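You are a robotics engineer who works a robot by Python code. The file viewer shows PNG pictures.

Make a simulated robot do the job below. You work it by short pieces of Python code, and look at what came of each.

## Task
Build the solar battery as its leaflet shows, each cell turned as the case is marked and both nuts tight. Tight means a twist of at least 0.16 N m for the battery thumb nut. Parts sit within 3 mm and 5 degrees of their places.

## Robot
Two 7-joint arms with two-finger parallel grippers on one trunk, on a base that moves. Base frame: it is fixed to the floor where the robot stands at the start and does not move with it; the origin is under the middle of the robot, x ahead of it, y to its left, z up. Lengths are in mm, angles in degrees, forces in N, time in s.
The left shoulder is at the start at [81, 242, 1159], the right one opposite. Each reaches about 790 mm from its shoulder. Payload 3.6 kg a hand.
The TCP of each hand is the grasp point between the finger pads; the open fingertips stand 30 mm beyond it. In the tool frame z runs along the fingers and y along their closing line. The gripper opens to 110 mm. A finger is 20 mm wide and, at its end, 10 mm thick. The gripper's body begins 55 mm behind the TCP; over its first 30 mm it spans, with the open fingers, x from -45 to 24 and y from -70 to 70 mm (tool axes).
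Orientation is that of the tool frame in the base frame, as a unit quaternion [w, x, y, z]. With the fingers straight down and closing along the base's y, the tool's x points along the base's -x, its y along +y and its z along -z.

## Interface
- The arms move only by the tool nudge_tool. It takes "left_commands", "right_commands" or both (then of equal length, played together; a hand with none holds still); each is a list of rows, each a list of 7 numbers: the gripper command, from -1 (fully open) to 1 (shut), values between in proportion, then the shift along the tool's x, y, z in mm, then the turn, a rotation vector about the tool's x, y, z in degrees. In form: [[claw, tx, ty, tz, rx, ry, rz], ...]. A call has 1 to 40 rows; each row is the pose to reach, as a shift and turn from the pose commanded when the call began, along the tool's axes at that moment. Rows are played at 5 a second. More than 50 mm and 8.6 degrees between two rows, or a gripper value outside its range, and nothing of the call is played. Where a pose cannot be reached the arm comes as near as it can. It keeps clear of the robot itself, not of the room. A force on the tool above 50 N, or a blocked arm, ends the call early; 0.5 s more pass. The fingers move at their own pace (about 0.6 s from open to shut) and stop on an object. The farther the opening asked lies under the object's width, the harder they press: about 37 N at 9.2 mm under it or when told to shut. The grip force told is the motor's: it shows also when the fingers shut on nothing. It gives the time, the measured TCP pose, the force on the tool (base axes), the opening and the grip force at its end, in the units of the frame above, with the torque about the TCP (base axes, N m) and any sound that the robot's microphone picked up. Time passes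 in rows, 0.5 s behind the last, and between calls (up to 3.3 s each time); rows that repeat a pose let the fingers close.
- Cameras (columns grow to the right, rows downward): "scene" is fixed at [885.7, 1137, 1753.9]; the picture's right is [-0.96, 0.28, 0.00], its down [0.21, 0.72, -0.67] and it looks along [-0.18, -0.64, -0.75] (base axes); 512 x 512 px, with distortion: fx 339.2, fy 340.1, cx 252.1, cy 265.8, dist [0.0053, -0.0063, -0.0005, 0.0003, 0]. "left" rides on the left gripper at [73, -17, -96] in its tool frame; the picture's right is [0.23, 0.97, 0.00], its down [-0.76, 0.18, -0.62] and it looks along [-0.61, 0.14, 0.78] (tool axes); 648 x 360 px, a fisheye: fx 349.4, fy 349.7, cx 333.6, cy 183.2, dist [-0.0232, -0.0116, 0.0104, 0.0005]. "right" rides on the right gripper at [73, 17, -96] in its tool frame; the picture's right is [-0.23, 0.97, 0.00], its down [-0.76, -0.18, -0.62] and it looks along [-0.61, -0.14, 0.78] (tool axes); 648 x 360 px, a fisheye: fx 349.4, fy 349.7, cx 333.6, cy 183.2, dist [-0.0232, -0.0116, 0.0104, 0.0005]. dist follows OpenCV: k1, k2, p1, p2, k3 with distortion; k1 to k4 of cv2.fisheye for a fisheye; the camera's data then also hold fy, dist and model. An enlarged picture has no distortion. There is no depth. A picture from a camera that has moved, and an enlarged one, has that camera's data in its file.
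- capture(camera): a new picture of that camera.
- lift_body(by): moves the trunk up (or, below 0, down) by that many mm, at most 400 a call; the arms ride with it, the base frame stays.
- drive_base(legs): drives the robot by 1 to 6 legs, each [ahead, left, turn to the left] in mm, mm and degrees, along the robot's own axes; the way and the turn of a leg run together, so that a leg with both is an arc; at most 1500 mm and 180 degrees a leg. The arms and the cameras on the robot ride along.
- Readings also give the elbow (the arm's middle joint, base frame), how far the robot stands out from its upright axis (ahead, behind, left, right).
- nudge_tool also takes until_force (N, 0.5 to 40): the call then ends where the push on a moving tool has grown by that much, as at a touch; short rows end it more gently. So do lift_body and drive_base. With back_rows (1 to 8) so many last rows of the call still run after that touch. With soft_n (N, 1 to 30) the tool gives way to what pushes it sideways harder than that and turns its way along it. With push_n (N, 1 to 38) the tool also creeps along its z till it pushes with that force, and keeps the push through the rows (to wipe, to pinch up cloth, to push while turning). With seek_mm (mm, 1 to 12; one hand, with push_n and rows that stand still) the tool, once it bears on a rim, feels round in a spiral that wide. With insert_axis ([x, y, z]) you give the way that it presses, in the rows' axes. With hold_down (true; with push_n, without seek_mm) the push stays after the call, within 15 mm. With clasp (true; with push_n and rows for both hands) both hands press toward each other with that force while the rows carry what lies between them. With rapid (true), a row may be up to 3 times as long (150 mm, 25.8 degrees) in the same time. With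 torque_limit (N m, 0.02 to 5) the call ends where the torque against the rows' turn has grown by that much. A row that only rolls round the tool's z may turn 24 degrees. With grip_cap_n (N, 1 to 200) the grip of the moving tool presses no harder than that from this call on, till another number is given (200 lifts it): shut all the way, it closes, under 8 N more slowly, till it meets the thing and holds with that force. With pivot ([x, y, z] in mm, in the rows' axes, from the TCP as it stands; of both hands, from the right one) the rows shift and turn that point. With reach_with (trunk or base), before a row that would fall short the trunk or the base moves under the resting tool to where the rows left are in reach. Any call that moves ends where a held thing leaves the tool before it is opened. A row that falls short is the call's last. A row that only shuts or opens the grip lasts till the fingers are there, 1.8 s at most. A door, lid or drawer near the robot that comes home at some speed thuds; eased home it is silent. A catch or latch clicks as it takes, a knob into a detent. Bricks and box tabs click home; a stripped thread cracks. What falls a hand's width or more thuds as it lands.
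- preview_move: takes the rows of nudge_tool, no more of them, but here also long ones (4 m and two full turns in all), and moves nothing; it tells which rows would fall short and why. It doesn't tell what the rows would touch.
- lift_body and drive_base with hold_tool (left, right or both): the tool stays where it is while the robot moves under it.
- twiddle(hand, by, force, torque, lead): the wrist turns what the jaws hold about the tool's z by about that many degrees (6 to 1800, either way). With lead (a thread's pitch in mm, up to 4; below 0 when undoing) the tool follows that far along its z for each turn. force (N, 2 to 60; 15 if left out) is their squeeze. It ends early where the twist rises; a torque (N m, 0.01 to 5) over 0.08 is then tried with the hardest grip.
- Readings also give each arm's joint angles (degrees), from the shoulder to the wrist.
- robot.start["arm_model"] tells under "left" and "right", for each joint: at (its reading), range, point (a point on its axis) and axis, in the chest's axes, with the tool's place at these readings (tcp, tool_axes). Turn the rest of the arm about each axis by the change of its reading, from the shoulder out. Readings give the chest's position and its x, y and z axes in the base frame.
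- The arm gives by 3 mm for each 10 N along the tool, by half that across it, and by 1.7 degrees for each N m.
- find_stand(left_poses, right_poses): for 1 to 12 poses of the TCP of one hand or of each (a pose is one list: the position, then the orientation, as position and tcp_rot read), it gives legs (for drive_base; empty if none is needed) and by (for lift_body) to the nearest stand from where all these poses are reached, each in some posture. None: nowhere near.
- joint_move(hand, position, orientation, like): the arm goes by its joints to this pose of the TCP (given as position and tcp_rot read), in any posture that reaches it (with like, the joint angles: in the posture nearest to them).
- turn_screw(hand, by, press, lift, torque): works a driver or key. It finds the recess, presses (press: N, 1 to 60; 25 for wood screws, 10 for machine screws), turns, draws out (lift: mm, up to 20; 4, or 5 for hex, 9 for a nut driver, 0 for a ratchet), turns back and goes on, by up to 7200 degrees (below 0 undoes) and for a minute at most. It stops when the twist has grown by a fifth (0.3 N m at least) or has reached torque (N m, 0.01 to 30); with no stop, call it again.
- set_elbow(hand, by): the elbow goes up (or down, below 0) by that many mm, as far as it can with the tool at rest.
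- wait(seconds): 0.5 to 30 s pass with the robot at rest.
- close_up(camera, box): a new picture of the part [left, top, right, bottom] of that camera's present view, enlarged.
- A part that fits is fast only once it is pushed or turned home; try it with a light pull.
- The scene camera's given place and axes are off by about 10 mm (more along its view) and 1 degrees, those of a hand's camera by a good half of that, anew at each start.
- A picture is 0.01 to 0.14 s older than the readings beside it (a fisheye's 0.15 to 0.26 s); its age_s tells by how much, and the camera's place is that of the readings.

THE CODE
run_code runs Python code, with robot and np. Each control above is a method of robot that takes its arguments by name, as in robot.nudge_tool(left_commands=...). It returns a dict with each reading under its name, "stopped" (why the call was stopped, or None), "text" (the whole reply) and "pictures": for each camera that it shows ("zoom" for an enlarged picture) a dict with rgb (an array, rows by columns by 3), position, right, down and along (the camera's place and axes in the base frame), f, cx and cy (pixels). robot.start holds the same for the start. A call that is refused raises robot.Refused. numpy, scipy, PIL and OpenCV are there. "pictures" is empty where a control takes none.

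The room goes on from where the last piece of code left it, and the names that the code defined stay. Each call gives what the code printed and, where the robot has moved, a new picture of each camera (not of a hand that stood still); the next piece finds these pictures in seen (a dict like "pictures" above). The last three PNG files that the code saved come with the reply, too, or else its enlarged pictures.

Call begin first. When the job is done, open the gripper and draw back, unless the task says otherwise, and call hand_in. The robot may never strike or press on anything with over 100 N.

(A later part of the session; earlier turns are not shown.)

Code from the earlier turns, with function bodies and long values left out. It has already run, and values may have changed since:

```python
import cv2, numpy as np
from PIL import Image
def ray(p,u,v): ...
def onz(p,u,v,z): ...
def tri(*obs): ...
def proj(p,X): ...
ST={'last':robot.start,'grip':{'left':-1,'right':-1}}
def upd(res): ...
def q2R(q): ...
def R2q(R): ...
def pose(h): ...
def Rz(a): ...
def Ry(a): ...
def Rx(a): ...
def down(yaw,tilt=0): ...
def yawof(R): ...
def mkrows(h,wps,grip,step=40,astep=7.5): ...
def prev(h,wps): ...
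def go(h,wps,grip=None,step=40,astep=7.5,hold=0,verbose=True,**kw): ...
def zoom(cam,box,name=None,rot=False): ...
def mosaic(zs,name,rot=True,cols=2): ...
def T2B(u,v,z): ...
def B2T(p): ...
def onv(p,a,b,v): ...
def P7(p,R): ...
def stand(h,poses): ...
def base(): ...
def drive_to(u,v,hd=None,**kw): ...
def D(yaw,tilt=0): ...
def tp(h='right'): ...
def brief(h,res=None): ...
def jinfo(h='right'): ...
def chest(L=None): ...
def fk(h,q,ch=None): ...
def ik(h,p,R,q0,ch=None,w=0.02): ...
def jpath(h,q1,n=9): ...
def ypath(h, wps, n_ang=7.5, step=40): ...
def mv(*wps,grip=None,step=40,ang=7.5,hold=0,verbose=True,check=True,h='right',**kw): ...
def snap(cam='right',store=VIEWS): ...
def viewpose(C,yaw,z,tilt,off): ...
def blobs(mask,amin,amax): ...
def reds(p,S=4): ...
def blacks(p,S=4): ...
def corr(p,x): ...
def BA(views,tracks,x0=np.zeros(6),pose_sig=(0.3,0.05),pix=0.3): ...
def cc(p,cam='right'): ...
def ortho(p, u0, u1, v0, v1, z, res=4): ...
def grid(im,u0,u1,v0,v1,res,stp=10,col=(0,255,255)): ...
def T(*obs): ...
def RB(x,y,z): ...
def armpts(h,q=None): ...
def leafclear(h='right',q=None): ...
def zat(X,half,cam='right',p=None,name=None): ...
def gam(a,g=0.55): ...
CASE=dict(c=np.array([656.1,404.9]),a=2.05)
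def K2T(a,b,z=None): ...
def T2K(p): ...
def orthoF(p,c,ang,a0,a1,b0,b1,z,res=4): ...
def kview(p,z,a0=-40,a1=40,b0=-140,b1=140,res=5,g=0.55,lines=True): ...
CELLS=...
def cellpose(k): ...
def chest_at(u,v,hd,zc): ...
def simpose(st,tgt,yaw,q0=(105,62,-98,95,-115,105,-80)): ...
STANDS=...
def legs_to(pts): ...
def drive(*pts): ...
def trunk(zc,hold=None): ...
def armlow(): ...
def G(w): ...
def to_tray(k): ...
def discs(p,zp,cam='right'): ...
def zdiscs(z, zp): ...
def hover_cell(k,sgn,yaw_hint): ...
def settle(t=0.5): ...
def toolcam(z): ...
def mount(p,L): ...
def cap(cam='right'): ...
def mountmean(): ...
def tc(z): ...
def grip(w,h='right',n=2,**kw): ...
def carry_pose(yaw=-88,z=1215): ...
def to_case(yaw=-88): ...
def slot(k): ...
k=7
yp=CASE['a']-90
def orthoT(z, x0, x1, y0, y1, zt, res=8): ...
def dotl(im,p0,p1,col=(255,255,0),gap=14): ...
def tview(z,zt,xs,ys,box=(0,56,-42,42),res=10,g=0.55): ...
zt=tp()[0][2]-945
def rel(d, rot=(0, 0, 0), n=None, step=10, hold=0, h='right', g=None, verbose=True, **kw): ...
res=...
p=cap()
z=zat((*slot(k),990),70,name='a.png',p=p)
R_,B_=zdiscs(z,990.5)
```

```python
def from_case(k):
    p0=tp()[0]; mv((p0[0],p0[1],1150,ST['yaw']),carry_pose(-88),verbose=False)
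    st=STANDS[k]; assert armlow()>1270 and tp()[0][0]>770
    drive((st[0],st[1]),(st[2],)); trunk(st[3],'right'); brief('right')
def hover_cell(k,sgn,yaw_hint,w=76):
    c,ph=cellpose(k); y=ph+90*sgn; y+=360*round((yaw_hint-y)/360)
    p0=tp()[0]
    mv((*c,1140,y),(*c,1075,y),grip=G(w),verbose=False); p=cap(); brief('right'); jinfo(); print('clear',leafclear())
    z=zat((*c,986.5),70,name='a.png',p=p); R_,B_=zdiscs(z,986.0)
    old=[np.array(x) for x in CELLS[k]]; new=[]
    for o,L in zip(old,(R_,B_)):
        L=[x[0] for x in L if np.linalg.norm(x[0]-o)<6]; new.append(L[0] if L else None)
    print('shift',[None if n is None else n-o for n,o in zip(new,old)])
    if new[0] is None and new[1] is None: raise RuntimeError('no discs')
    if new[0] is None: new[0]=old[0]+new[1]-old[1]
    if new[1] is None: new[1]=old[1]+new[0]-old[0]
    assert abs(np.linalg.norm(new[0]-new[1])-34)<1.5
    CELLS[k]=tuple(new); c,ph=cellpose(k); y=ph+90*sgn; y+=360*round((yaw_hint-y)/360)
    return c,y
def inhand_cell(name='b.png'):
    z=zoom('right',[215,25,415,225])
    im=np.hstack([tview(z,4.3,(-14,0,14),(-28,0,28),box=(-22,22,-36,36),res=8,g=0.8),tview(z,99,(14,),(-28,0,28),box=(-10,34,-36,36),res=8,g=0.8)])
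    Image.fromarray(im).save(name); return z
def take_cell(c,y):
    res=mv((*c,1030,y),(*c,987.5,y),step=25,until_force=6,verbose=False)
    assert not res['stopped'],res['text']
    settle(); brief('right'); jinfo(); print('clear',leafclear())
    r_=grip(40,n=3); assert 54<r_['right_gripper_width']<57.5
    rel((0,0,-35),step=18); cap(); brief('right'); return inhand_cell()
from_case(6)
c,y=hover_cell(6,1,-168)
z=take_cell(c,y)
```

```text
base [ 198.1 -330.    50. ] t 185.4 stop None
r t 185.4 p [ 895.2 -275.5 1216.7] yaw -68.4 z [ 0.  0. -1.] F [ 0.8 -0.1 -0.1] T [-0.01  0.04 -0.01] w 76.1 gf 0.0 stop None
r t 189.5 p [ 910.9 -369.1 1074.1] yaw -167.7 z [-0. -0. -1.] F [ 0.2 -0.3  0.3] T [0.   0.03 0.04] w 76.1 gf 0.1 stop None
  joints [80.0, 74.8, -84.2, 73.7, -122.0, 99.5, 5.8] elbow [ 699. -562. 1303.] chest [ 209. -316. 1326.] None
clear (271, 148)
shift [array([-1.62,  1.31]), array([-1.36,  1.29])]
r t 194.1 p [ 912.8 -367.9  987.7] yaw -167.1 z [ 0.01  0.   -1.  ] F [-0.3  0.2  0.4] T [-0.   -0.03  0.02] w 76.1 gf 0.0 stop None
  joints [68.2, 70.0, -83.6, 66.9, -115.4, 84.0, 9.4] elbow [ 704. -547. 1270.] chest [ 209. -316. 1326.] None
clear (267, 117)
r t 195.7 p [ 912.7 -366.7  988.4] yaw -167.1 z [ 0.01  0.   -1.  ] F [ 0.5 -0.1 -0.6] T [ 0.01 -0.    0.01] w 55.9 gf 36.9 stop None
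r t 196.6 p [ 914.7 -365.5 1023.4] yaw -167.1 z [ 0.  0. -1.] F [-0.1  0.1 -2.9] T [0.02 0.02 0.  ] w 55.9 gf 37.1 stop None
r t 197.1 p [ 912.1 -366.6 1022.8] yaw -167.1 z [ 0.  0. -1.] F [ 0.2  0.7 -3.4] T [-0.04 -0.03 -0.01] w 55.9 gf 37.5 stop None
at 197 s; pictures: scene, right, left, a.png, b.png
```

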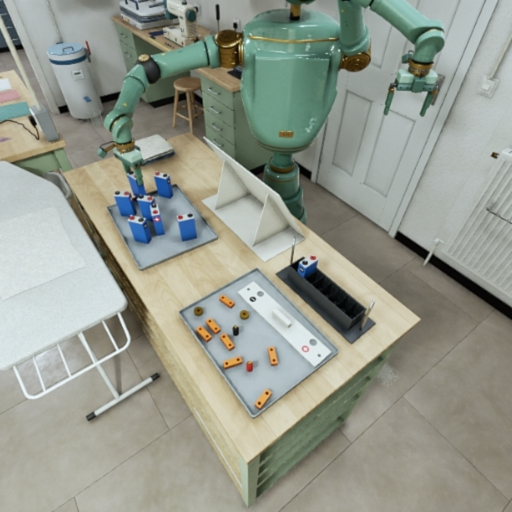

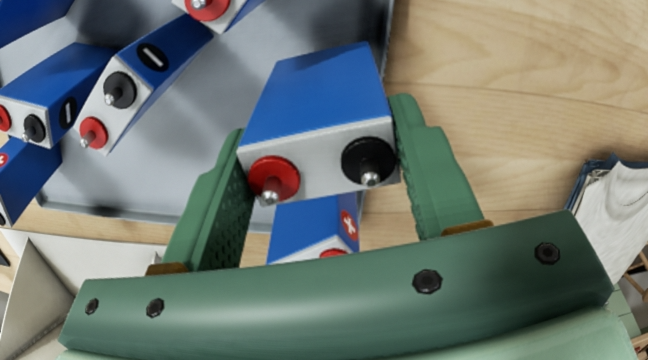

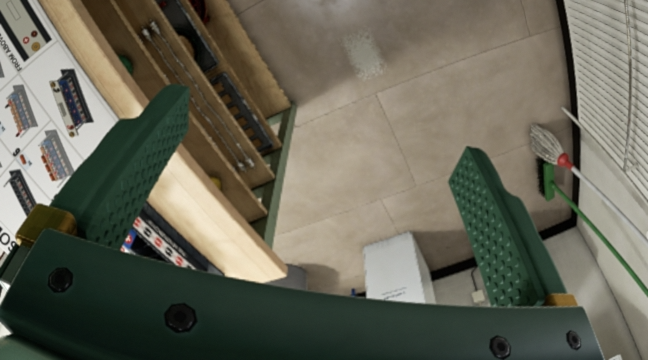

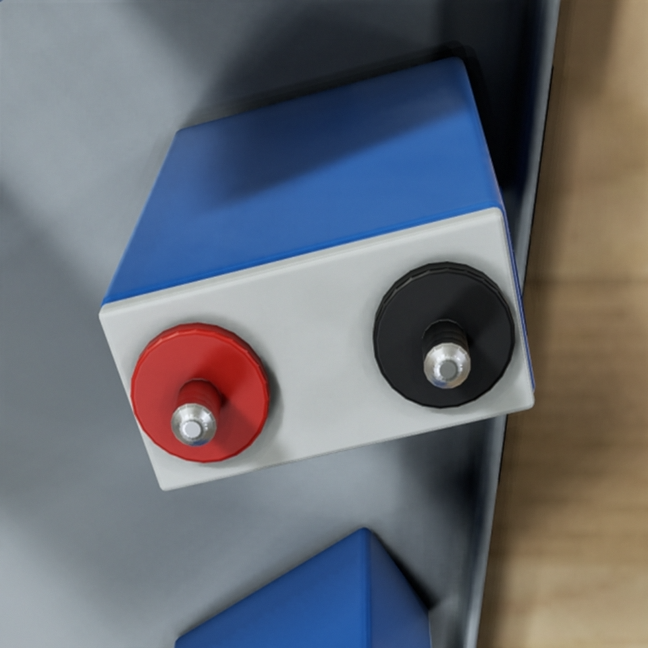

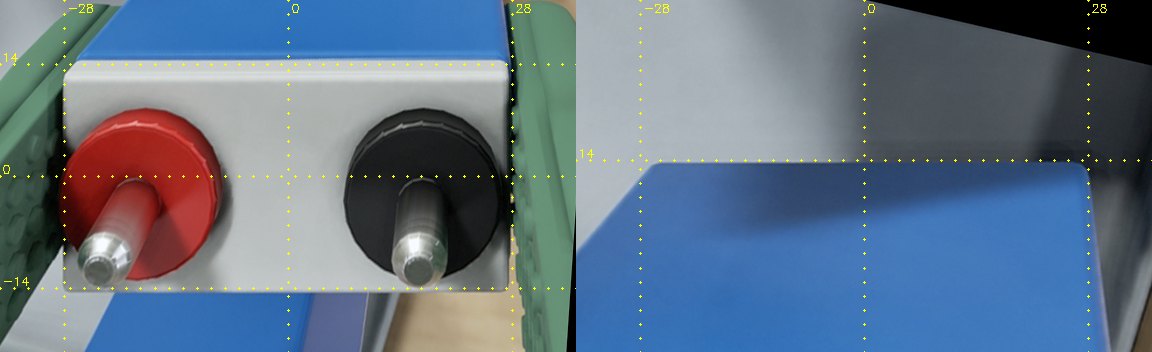

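```python
def hover_slot(k,yp=None,zh=1050):
    yp=CASE['a']-90 if yp is None else yp
    mv((*slot(k),1180,yp),(*slot(k),1120,yp),verbose=False); jinfo(); print(leafclear())
    res=mv((*slot(k),zh,yp),step=20,until_force=5,verbose=False); assert not res['stopped']
    p=cap(); brief('right'); print('slot',slot(k))
    return look_slot()
def look_slot():
    z=zoom('right',[255,0,385,130]); zt=tp()[0][2]-945
    Image.fromarray(np.vstack([tview(z,zt,(16,),(-28.5,0,28.5),box=(4,36,-42,42)),tview(z,99,(14,),(-28,0,28),box=(4,24,-42,42))])).save('c.png'); return z
def insert_cell(k,dx,dy,drz=0):
    rel((dx,dy,0),(0,0,drz))
    z0=tp()[0][2]
    res=rel((0,0,z0-1030),step=3,until_force=8); assert not res['stopped'],'caught at the rim'
    res=rel((0,0,42),step=4,until_force=8); assert res['stopped'] and tp()[0][2]<994,'not seated'
    grip(76); p0=tp()[0]; rel((0,0,-105),step=30); p=cap(); brief('right')
    return zat((*slot(k),985),80,name='d.png',p=p)
to_case(); z=hover_slot(5)
```

```text
base [113.3 617.9  30.2] t 208.9 stop None
r t 208.9 p [ 799.5  444.  1215.7] yaw -87.8 z [-0.01  0.   -1.  ] F [ 0.2 -0.2 -3.1] T [0.01 0.02 0.01] w 55.9 gf 36.9 stop None
  joints [98.8, 89.5, -98.6, 111.4, -124.4, 105.6, -73.3] elbow [ 456.  179. 1323.] chest [ 132.  630. 1326.] [240.0, -90.0]
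(169, 169)
r t 214.5 p [ 655.8  388.8 1049.4] yaw -88.1 z [ 0.  0. -1.] F [-0.3  0.1 -2.7] T [ 0.03 -0.01  0.02] w 55.9 gf 36.8 stop None
slot [656.67 388.81]
at 214 s; pictures: scene, right, left, c.png
```

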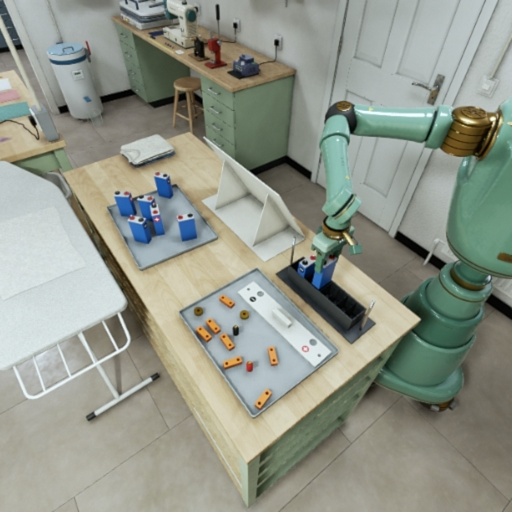

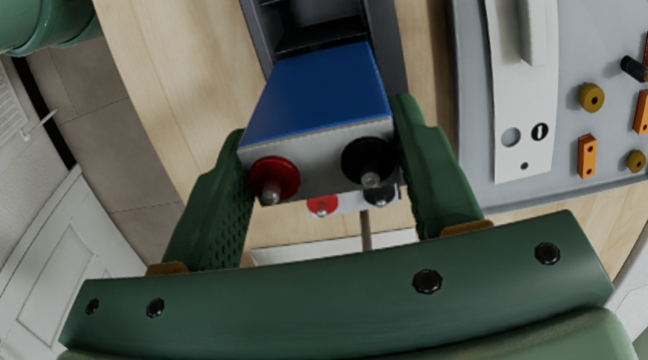

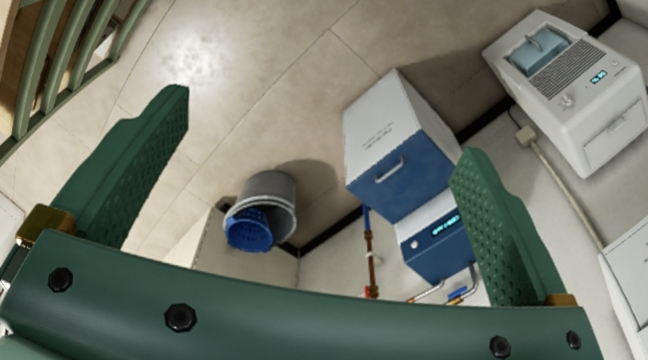

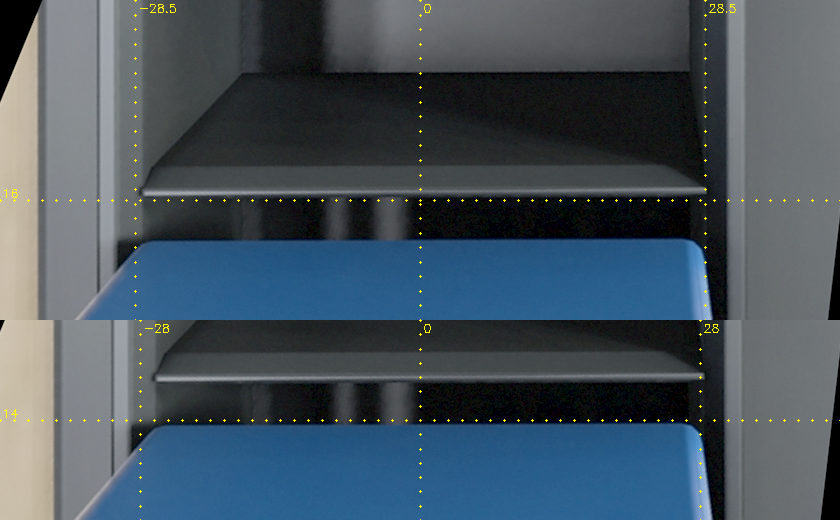

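```python
z=insert_cell(5,1.1,0)
STANDS[7]=(190,-350,70,1280); STANDS[4]=(190,-200,72,1280)
from_case(7)
c,y=hover_cell(7,1,-131,w=74)
```

```text
r t 214.9 p [ 656.3  390.  1050.7] yaw -88.1 z [ 0.  0. -1.] F [-0.5  0.5 -3.1] T [0.01 0.03 0.01] w 55.9 gf 37.2 stop None
r t 216.8 p [ 655.4  389.5 1028.4] yaw -88.1 z [ 0.  0. -1.] F [ 0.3  0.8 -2.8] T [-0.02 -0.06  0.02] w 55.9 gf 37.1 stop None
r t 219.6 p [656.5 390.3 993.8] yaw -88.1 z [ 0.  0. -1.] F [ 0.4 -1.3 -2. ] T [-0.02  0.06  0.02] w 55.9 gf 37.0 stop stopped in row 11 (right hand): the force on the tool changed by as much as was asked; the commanded pose now lies on the row's line, as far along as the tool got
r t 221.2 p [656.4 389.7 993. ] yaw -88.1 z [ 0.  0. -1.] F [ 0.1 -0.3  0.3] T [-0.01 -0.02 -0.02] w 75.8 gf 0.0 stop None
r t 222.5 p [ 656.6  389.4 1097.7] yaw -88.1 z [ 0.  0. -1.] F [ 0.6 -0.1  0.3] T [-0.    0.02 -0.02] w 75.8 gf 0.0 stop None
r t 223.0 p [ 656.2  389.6 1097.2] yaw -88.2 z [-0.  0. -1.] F [-0.2  0.1  0.1] T [-0.03 -0.01 -0.01] w 75.8 gf 0.2 stop None
base [ 198.1 -357.7   69.8] t 234.3 stop None
r t 235.9 p [ 835.6  -66.9 1216.2] yaw -48.5 z [ 0. -0. -1.] F [ 0.3 -0.6  0.8] T [-0.02  0.01  0.02] w 75.8 gf 0.1 stop None
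r t 240.1 p [ 982.2 -331.2 1075.3] yaw -130.5 z [ 0. -0. -1.] F [ 0.6  0.2 -0.4] T [0.01 0.02 0.01] w 73.8 gf 0.1 stop None
  joints [98.5, 91.9, -96.5, 60.6, -122.7, 106.3, -44.9] elbow [ 738. -488. 1279.] chest [ 207. -333. 1280.] None
clear (213, 121)
shift [array([-0.28,  1.21]), None]
at 240 s; pictures: scene, right, left, d.png, a.png
```

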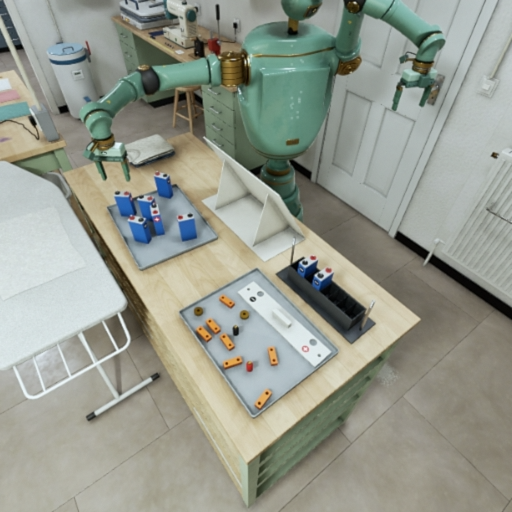

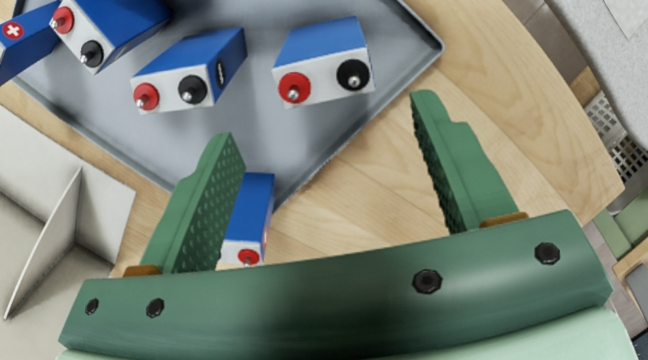

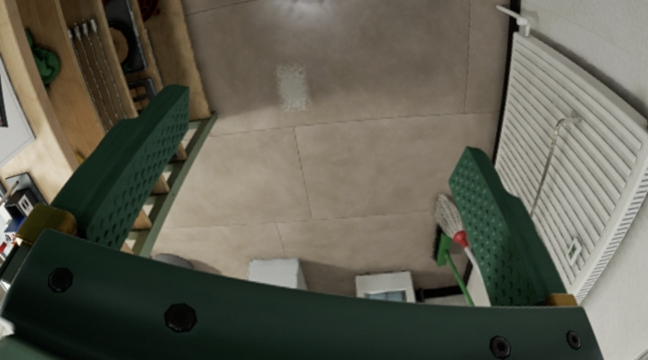

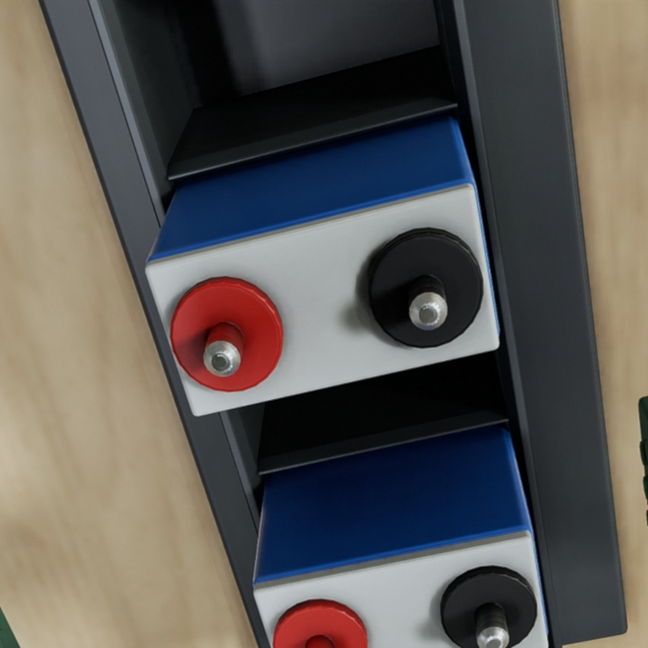

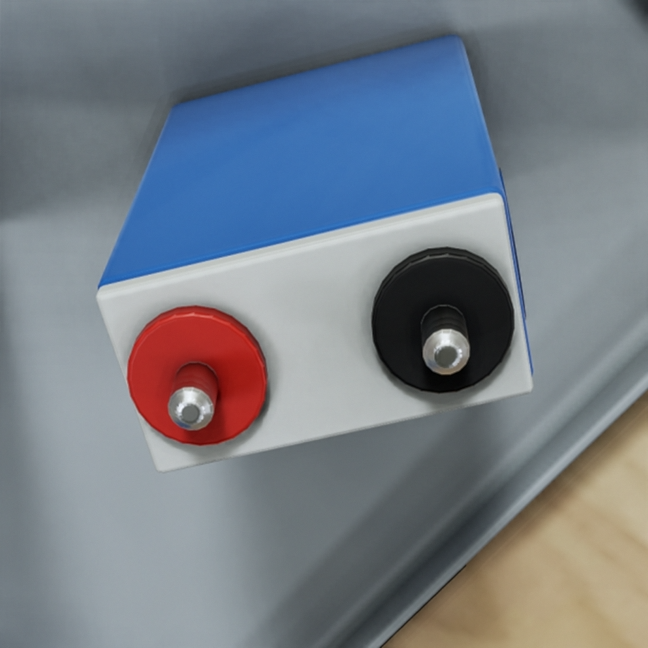

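```python
z=take_cell(c,y)
to_case(); z=hover_slot(3)
```

```text
r t 244.4 p [ 984.9 -336.   987.7] yaw -130.5 z [ 0. -0. -1.] F [ 0.1  0.3 -0.1] T [-0.   -0.01 -0.03] w 73.8 gf 0.1 stop None
  joints [86.9, 88.3, -105.3, 56.0, -101.4, 84.3, -38.6] elbow [ 743. -473. 1264.] chest [ 207. -333. 1280.] None
clear (213, 111)
r t 245.4 p [ 985.3 -335.8  987.6] yaw -130.5 z [ 0. -0. -1.] F [0.8 0.  0.1] T [-0.01  0.    0.  ] w 55.7 gf 37.2 stop None
r t 246.3 p [ 985.3 -335.7 1023. ] yaw -130.4 z [ 0.  0. -1.] F [ 1.  -1.5 -3.7] T [-0.03  0.01 -0.01] w 55.7 gf 36.5 stop None
r t 246.8 p [ 985.3 -336.  1023. ] yaw -130.5 z [ 0. -0. -1.] F [-0.8  0.1 -4.6] T [0.01 0.01 0.  ] w 55.7 gf 36.8 stop None
base [112.3 619.6  30.7] t 260.4 stop None
r t 260.4 p [ 795.7  444.8 1217.1] yaw -87.7 z [-0.    0.01 -1.  ] F [ 0.  -0.2 -3.4] T [-0.01 -0.01  0.  ] w 55.7 gf 36.7 stop None
  joints [80.7, 79.9, -78.5, 111.5, -127.8, 109.8, -65.4] elbow [ 490.  210. 1312.] chest [ 129.  627. 1323.] [240.0, -110.0]
(159, 155)
r t 266.4 p [ 653.   452.3 1048.3] yaw -88.0 z [ 0. -0. -1.] F [ 0.1 -0.7 -2.9] T [ 0.01 -0.03  0.02] w 55.7 gf 37.1 stop None
slot [654.38 452.77]
at 266 s; pictures: scene, right, left, b.png, c.png
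```

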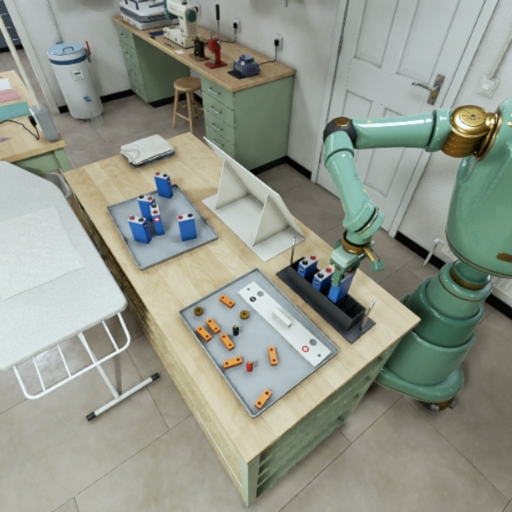

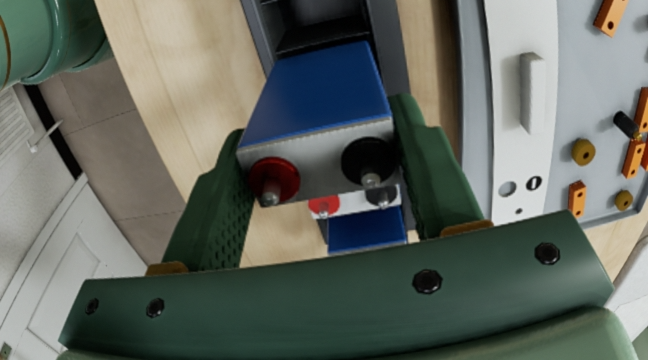

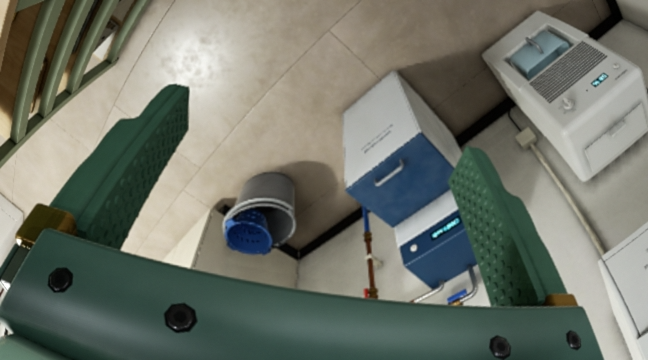

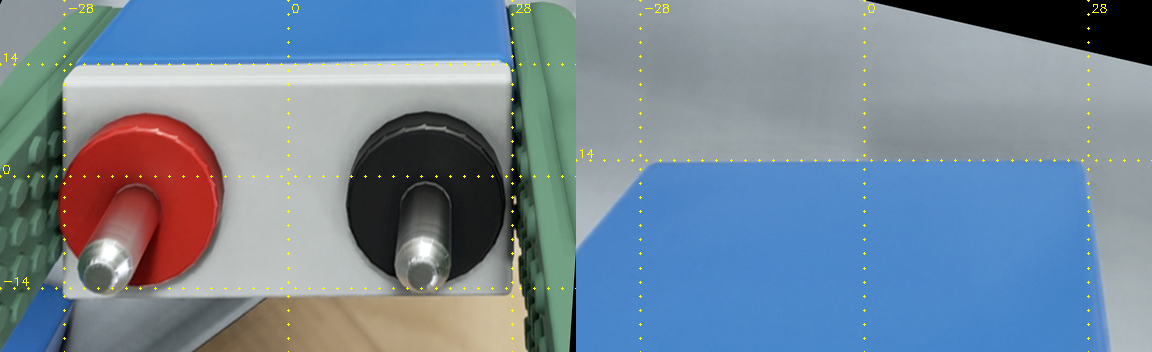

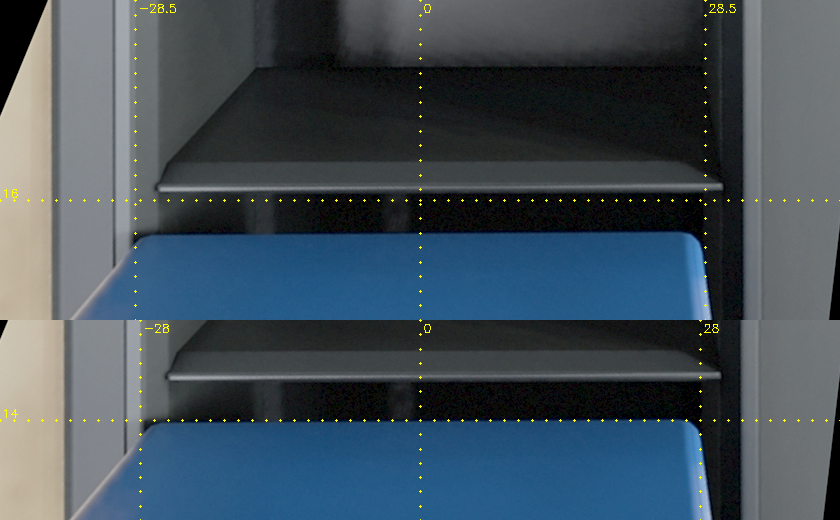

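```python
z=insert_cell(3,1.2,1.8)
from_case(2)
c,y=hover_cell(2,1,-141,w=74)
```

```text
r t 266.9 p [ 654.7  454.3 1048.4] yaw -88.0 z [ 0. -0. -1.] F [ 0.1  0.1 -3.9] T [ 0.01  0.02 -0.03] w 55.7 gf 37.1 stop None
r t 268.7 p [ 656.3  454.  1031.4] yaw -88.1 z [-0. -0. -1.] F [-0.8 -1.3 -2.9] T [ 0.    0.13 -0.02] w 55.7 gf 37.3 stop None
r t 271.8 p [655.4 453.9 993.2] yaw -87.8 z [ 0.  0. -1.] F [-0.6 -1.7 -1. ] T [-0.04 -0.01 -0.08] w 55.7 gf 37.2 stop stopped in row 11 (right hand): the force on the tool changed by as much as was asked; the commanded pose now lies on the row's line, as far along as the tool got
r t 272.6 p [655.9 454.1 992.8] yaw -87.8 z [ 0.  0. -1.] F [ 0.2 -0.8 -0.1] T [ 0.01 -0.01  0.  ] w 75.9 gf 0.1 stop None
r t 273.9 p [ 656.2  454.4 1097.2] yaw -87.8 z [ 0.  0. -1.] F [-0.4 -0.8 -0.5] T [-0.05 -0.01 -0.02] w 75.9 gf 0.1 stop None
r t 274.4 p [ 656.   454.4 1097. ] yaw -87.8 z [ 0.  0. -1.] F [-0.6  0.6  0.1] T [0.02 0.   0.02] w 75.9 gf 0.0 stop None
base [ 182.6 -244.5   49.3] t 284.6 stop None
r t 284.6 p [ 882.2 -187.7 1215.6] yaw -68.5 z [ 0.  0. -1.] F [ 0.5  0.1 -0.8] T [-0.03  0.01  0.  ] w 75.9 gf 0.1 stop None
r t 288.9 p [ 923.9 -256.1 1075.7] yaw -140.9 z [ 0.  0. -1.] F [ 0.2 -0.5 -0.9] T [ 0.02 -0.01  0.  ] w 74.4 gf 0.1 stop None
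  joints [71.4, 64.2, -65.9, 60.2, -135.0, 108.2, -30.4] elbow [ 692. -432. 1274.] chest [ 194. -231. 1323.] None
clear (217, 119)
shift [array([-0.06,  0.15]), array([0.05, 0.03])]
at 289 s; pictures: scene, right, left, d.png, a.png
```

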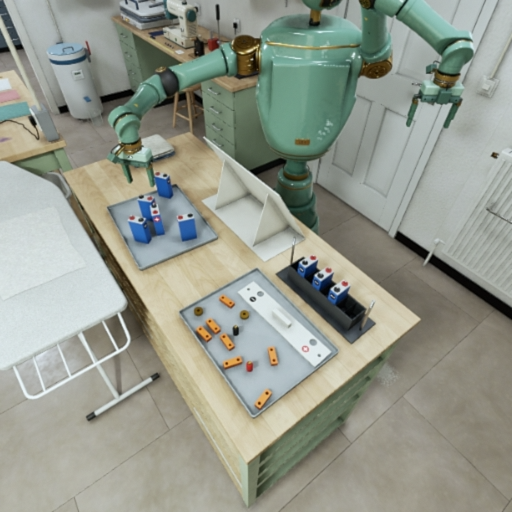

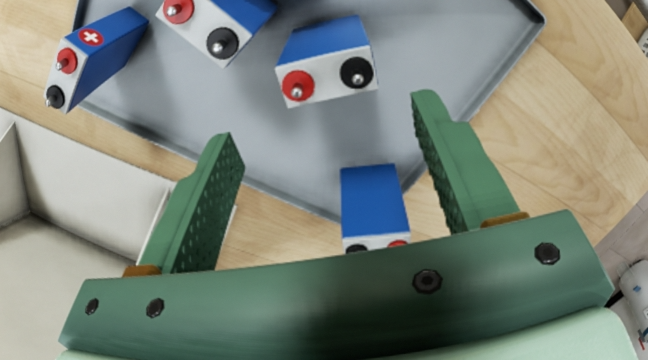

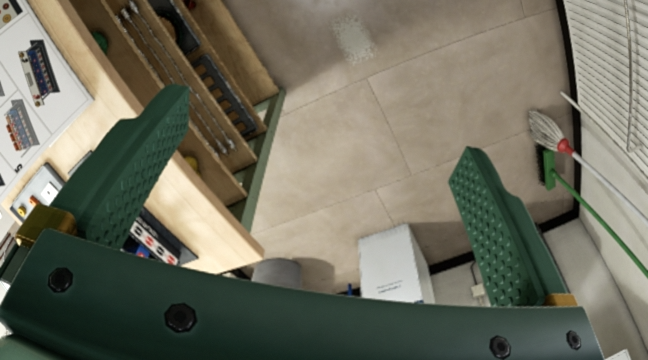

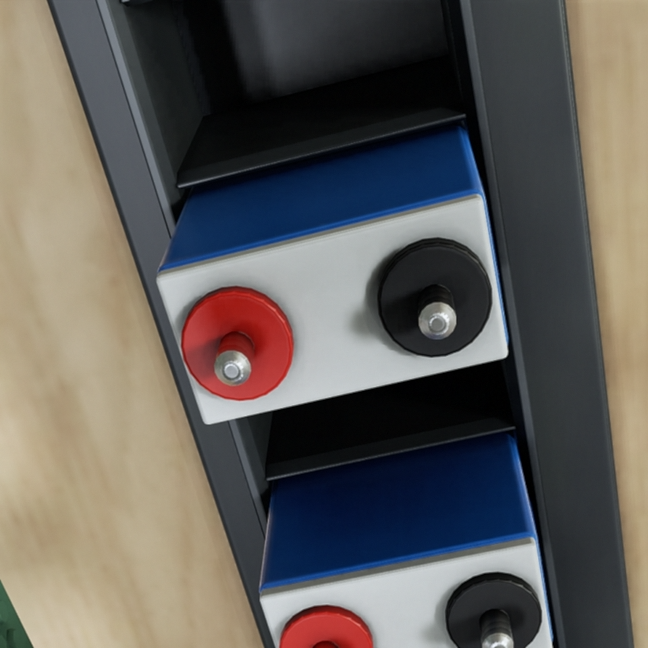

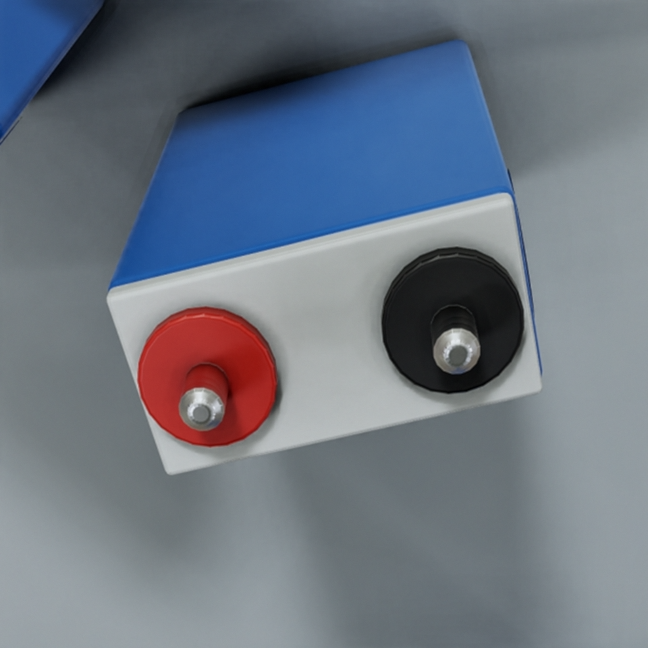

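```python
z=take_cell(c,y)
to_case(); z=hover_slot(1)
```

```text
r t 293.3 p [ 923.2 -261.3  987.2] yaw -140.9 z [-0.  0. -1.] F [0.3 0.3 0.3] T [ 0.01  0.01 -0.01] w 74.4 gf 0.0 stop None
  joints [60.9, 59.5, -63.4, 52.5, -129.6, 94.6, -28.1] elbow [ 686. -419. 1237.] chest [ 194. -231. 1323.] None
clear (187, 82)
r t 294.3 p [ 922.8 -260.5  987.6] yaw -140.8 z [-0.  0. -1.] F [0.1 0.7 1. ] T [-0.   -0.06  0.05] w 56.1 gf 36.6 stop None
r t 295.1 p [ 923.2 -259.6 1021.8] yaw -140.9 z [-0.01  0.   -1.  ] F [ 0.3  0.1 -3.8] T [-0.01 -0.01  0.01] w 56.1 gf 37.0 stop None
r t 295.6 p [ 923.5 -259.6 1021.3] yaw -140.9 z [-0.01  0.   -1.  ] F [-0.3 -0.1 -3.7] T [-0.02  0.02  0.02] w 56.1 gf 36.6 stop None
base [117.7 620.9  29.8] t 305.7 stop None
r t 305.7 p [ 798.   439.7 1215.9] yaw -88.4 z [ 0.   -0.01 -1.  ] F [-0.5  0.1 -3.9] T [-0.02  0.03 -0.02] w 56.1 gf 37.0 stop None
  joints [75.0, 68.5, -70.4, 110.4, -134.0, 116.3, -60.6] elbow [ 530.  255. 1288.] chest [ 133.  631. 1324.] [250.0, -120.0]
(157, 134)
r t 311.1 p [ 653.9  516.1 1051.8] yaw -87.7 z [ 0.    0.01 -1.  ] F [ 0.3  0.2 -2.5] T [-0.02  0.02  0.  ] w 56.1 gf 37.1 stop None
slot [652.09 516.73]
at 311 s; pictures: scene, right, left, b.png, c.png
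```

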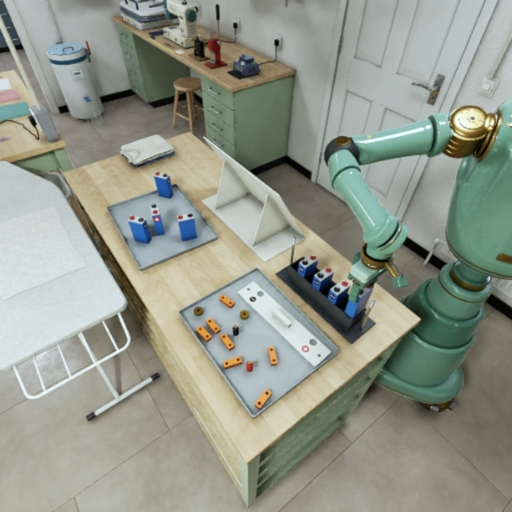

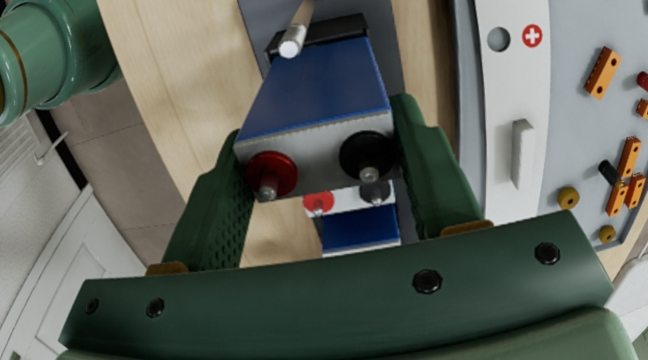

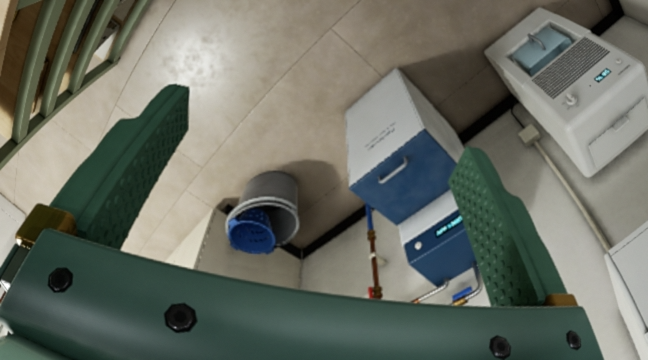

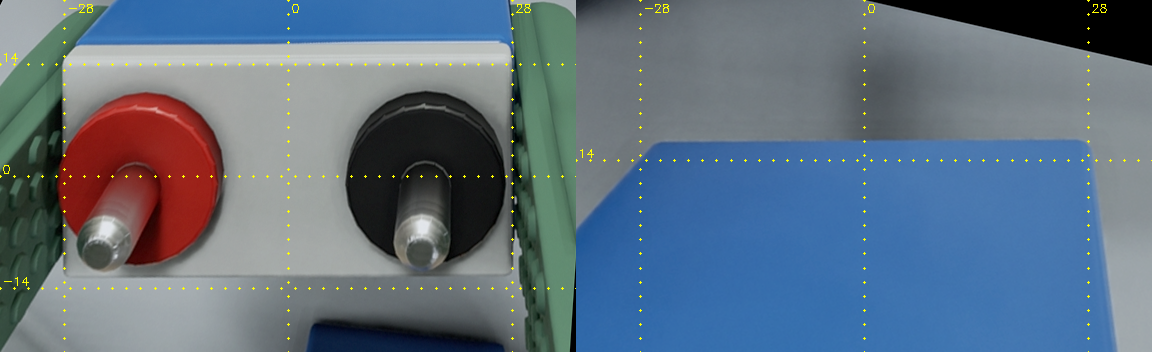

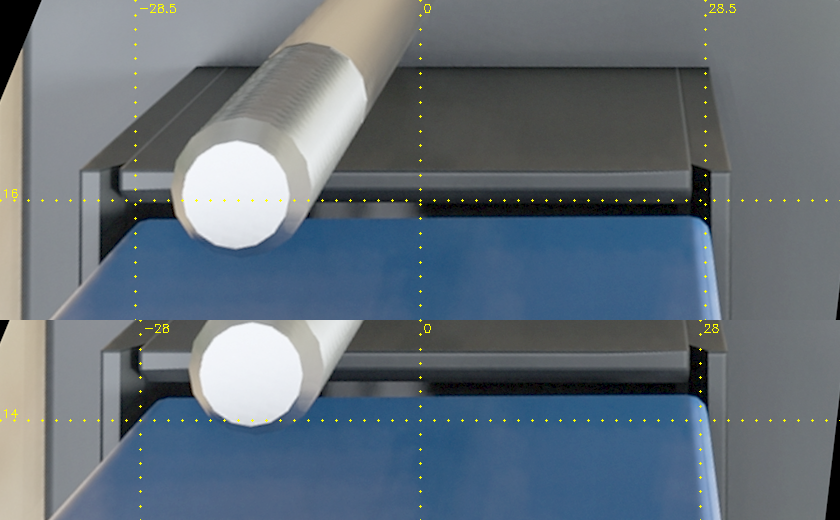

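```python
z=insert_cell(1,-1.8,-1.8)
from_case(5)
c,y=hover_cell(5,-1,-147,w=76)
```

```text
r t 311.6 p [ 653.4  512.9 1052.2] yaw -87.7 z [ 0.    0.01 -1.  ] F [-1.3  0.6 -3.4] T [-0.02 -0.    0.02] w 56.1 gf 37.5 stop None
r t 314.1 p [ 652.4  515.7 1029.9] yaw -87.8 z [ 0.    0.01 -1.  ] F [ 0.7 -0.2 -3.4] T [-0.01 -0.06 -0.04] w 56.1 gf 37.2 stop None
r t 317.0 p [654.1 513.6 992.2] yaw -87.8 z [ 0.    0.01 -1.  ] F [ 1.   1.5 -0.7] T [ 0.02  0.02 -0.1 ] w 56.1 gf 37.5 stop stopped in row 11 (right hand): the force on the tool changed by as much as was asked; the commanded pose now lies on the row's line, as far along as the tool got
r t 317.8 p [651.3 514.5 992.6] yaw -88.1 z [ 0.01  0.01 -1.  ] F [ 0.8 -1.1 -1.4] T [ 0.01  0.01 -0.01] w 75.6 gf 0.0 stop None
r t 319.2 p [ 651.4  515.2 1097.2] yaw -88.1 z [ 0.01  0.01 -1.  ] F [-1.2  0.5 -0.4] T [-0.04 -0.01 -0.02] w 75.6 gf 0.0 stop None
r t 319.7 p [ 651.5  515.1 1097. ] yaw -88.1 z [ 0.01  0.01 -1.  ] F [-1.3 -0.1 -0.1] T [-0.01 -0.01 -0.01] w 75.6 gf 0.0 stop None
base [ 147.  -334.1   40. ] t 329.7 stop None
r t 329.7 p [ 850.3 -389.5 1214.9] yaw -77.6 z [-0. -0. -1.] F [ 0.3  0.8 -0.8] T [-0.02 -0.02  0.  ] w 75.6 gf 0.1 stop None
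r t 333.6 p [ 813.2 -357.5 1075.5] yaw -147.3 z [ 0.  0. -1.] F [ 0.7 -1.4  0.2] T [ 0.03 -0.01 -0.01] w 75.6 gf 0.1 stop None
  joints [67.1, 60.3, -61.6, 79.5, -140.9, 113.6, -14.3] elbow [ 624. -580. 1258.] chest [ 163. -317. 1324.] None
clear (184, 103)
shift [array([0.11, 1.94]), None]
at 334 s; pictures: scene, right, left, d.png, a.png
```

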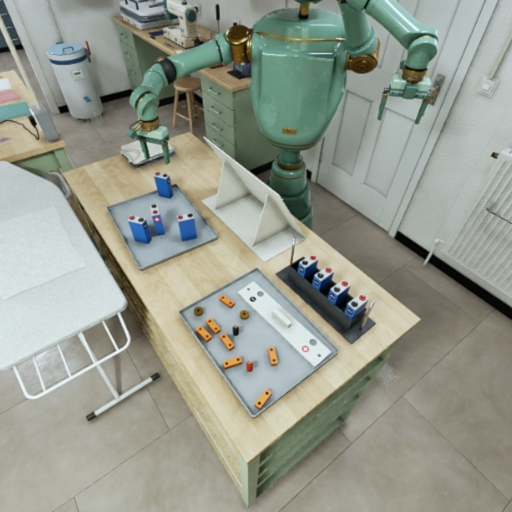

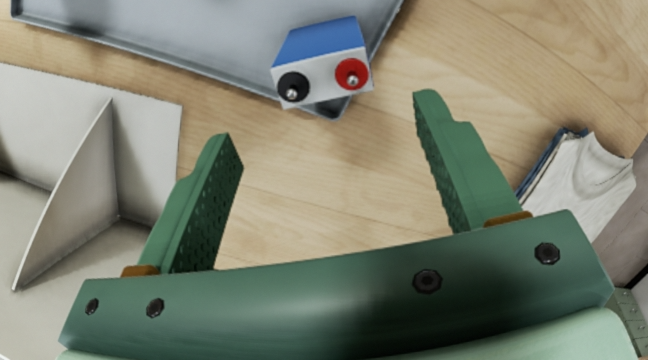

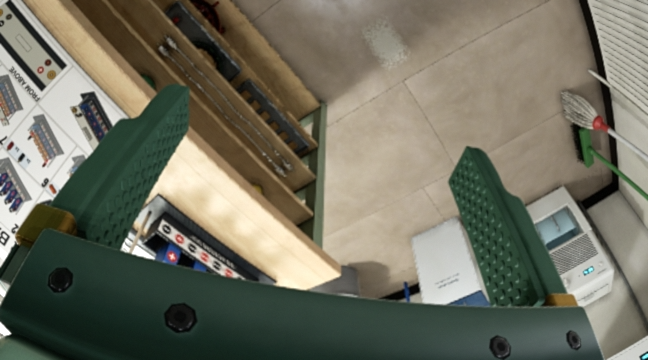

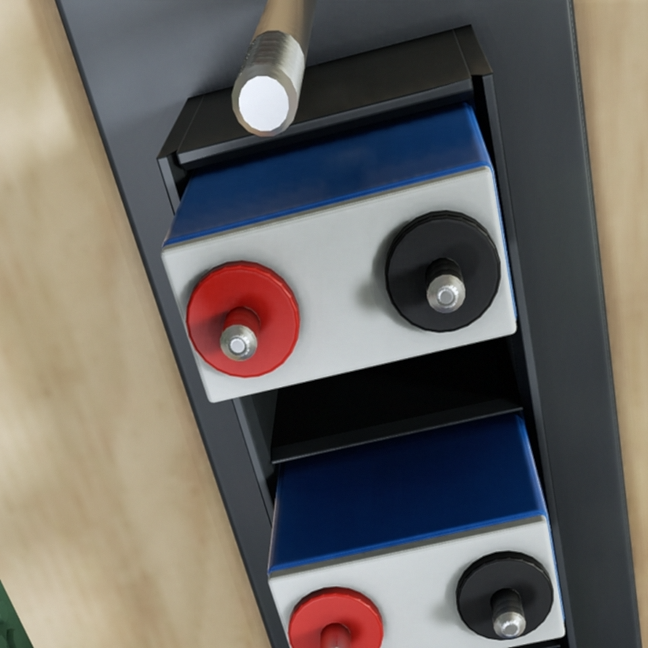

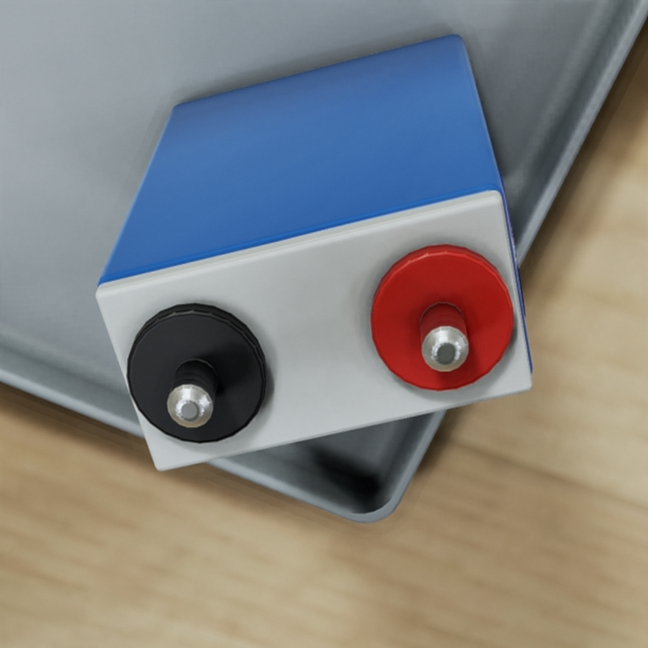

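```python
def elbow_up(z):
    e=ST['last']['right_elbow'][2]
    if e<z-10: upd(robot.set_elbow(hand='right',by=float(z-e))); jinfo()
elbow_up(1320)
z=take_cell(c,y)
to_case()
def look_nb(name='c.png',side=1):
    z=zoom('right',[245,0,405,160]); zt=tp()[0][2]-987.8
    Image.fromarray(np.vstack([tview(z,zt,(18.2,32,45.8),(-28,0,28),box=(8,52,-42,42),g=0.9),tview(z,99,(14,),(-28,0,28),box=(4,24,-42,42),g=0.9)])).save(name); return z
def hover_mid(k,yp=None):
    yp=CASE['a']-90 if yp is None else yp
    mv((*slot(k),1180,yp),(*slot(k),1125,yp),verbose=False); jinfo(); print(leafclear())
    res=mv((*slot(k),1095,yp),step=20,until_force=5,verbose=False); assert not res['stopped']
    p=cap(); brief('right'); print('slot',slot(k))
    return look_nb()
z=hover_mid(6)
```

```text
joints [91.4, 62.6, -97.6, 79.8, -118.8, 96.9, -4.8] elbow [ 635. -580. 1310.] chest [ 163. -316. 1322.] None
r t 339.5 p [ 812.7 -355.8  986. ] yaw -147.3 z [ 0.  0. -1.] F [-0.2  0.4  0.9] T [-0.05 -0.05  0.01] w 75.6 gf 0.2 stop None
  joints [79.3, 58.7, -96.1, 73.6, -116.3, 83.8, -1.1] elbow [ 634. -563. 1275.] chest [ 163. -316. 1322.] None
clear (182, 118)
r t 340.5 p [ 812.2 -355.6  986.8] yaw -147.3 z [-0.  0. -1.] F [-0.7  0.1  0.4] T [-0.   -0.01  0.01] w 55.8 gf 37.0 stop None
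r t 341.3 p [ 811. -357. 1022.] yaw -147.3 z [-0.  0. -1.] F [ 0.3 -1.  -2.7] T [-0.01 -0.03  0.02] w 55.8 gf 36.8 stop None
r t 341.8 p [ 813.3 -356.6 1020.5] yaw -147.4 z [-0.  0. -1.] F [ 0.6 -1.1 -3.2] T [-0.02  0.02 -0.03] w 55.8 gf 36.9 stop None
base [117.6 625.7  30. ] t 351.8 stop None
r t 351.8 p [ 793.8  442.8 1217.3] yaw -88.6 z [-0.   -0.01 -1.  ] F [ 0.1 -0.4 -3.6] T [-0.01  0.03  0.04] w 55.8 gf 37.3 stop None
  joints [114.4, 94.5, -111.7, 109.6, -127.1, 109.8, -82.0] elbow [ 434.  172. 1313.] chest [ 136.  638. 1325.] [250.0, -90.0]
(162, 160)
r t 355.9 p [ 658.6  357.5 1094.6] yaw -88.1 z [ 0.  0. -1.] F [-0.1  0.5 -3. ] T [-0.01 -0.01  0.02] w 55.8 gf 36.9 stop None
slot [657.82 356.83]
at 356 s; pictures: scene, right, left, b.png, c.png
```

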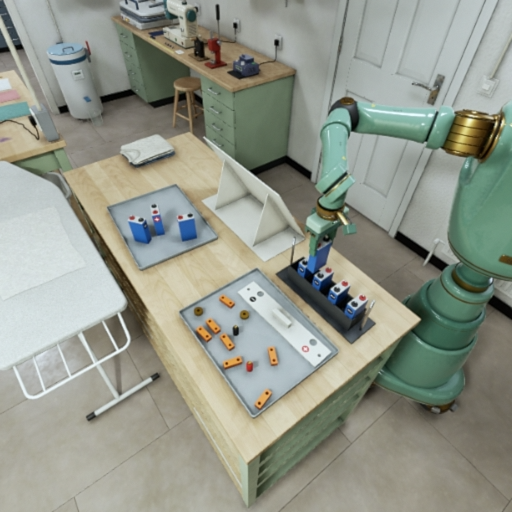

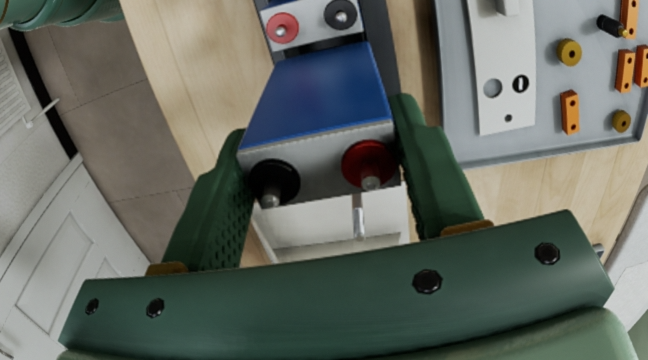

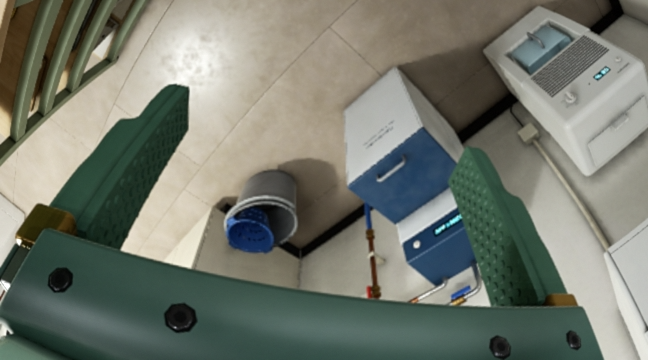

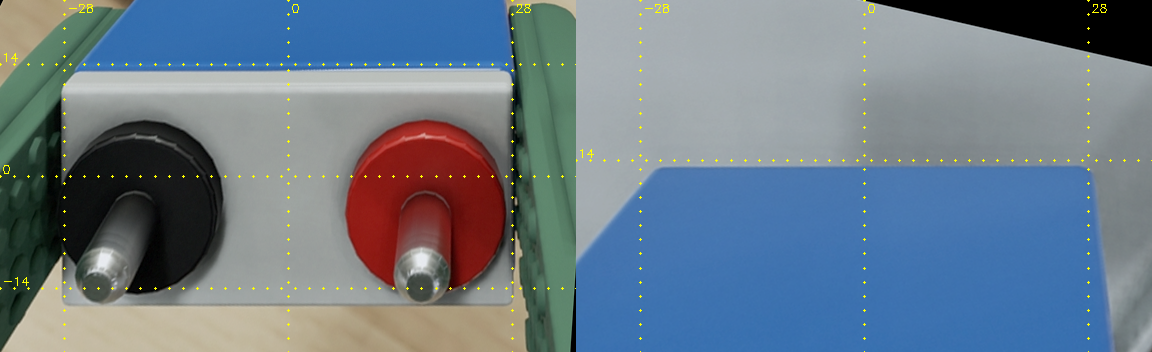

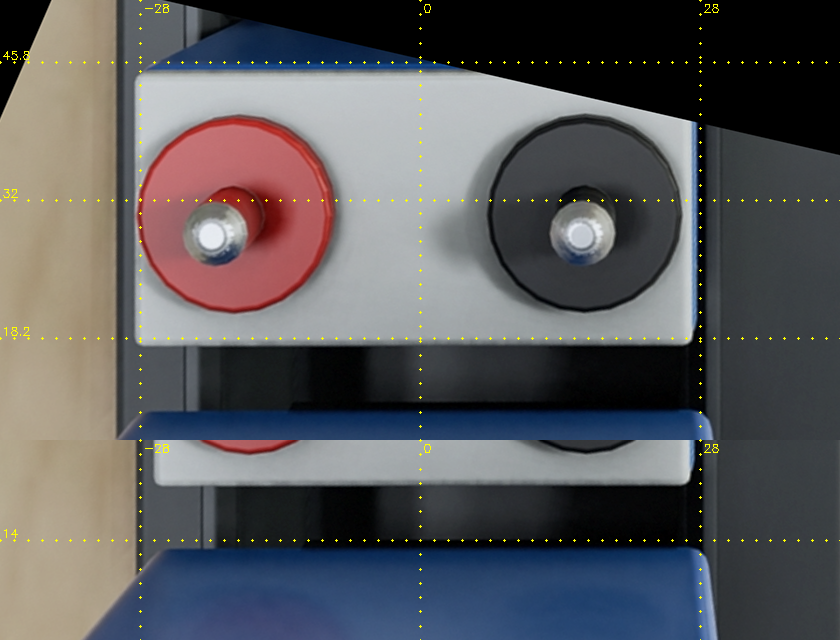

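```python
rel((-0.4,-1.3,0))
res=rel((0,0,45),step=5,until_force=6); assert not res['stopped']
cap(); brief('right'); z=look_nb()
```

```text
r t 356.3 p [ 656.4  357.8 1095. ] yaw -88.1 z [ 0.  0. -1.] F [-0.6  0.5 -3.3] T [0.   0.   0.01] w 55.8 gf 37.0 stop None
r t 358.6 p [ 656.7  358.2 1050.7] yaw -88.1 z [ 0.  0. -1.] F [ 0.1  0.1 -3.5] T [-0.01  0.    0.  ] w 55.8 gf 36.8 stop None
r t 359.1 p [ 656.9  358.3 1050.7] yaw -88.1 z [ 0.  0. -1.] F [-0.3  0.2 -2.9] T [ 0.02 -0.01  0.01] w 55.8 gf 37.1 stop None
at 359 s; pictures: scene, right, c.png
```

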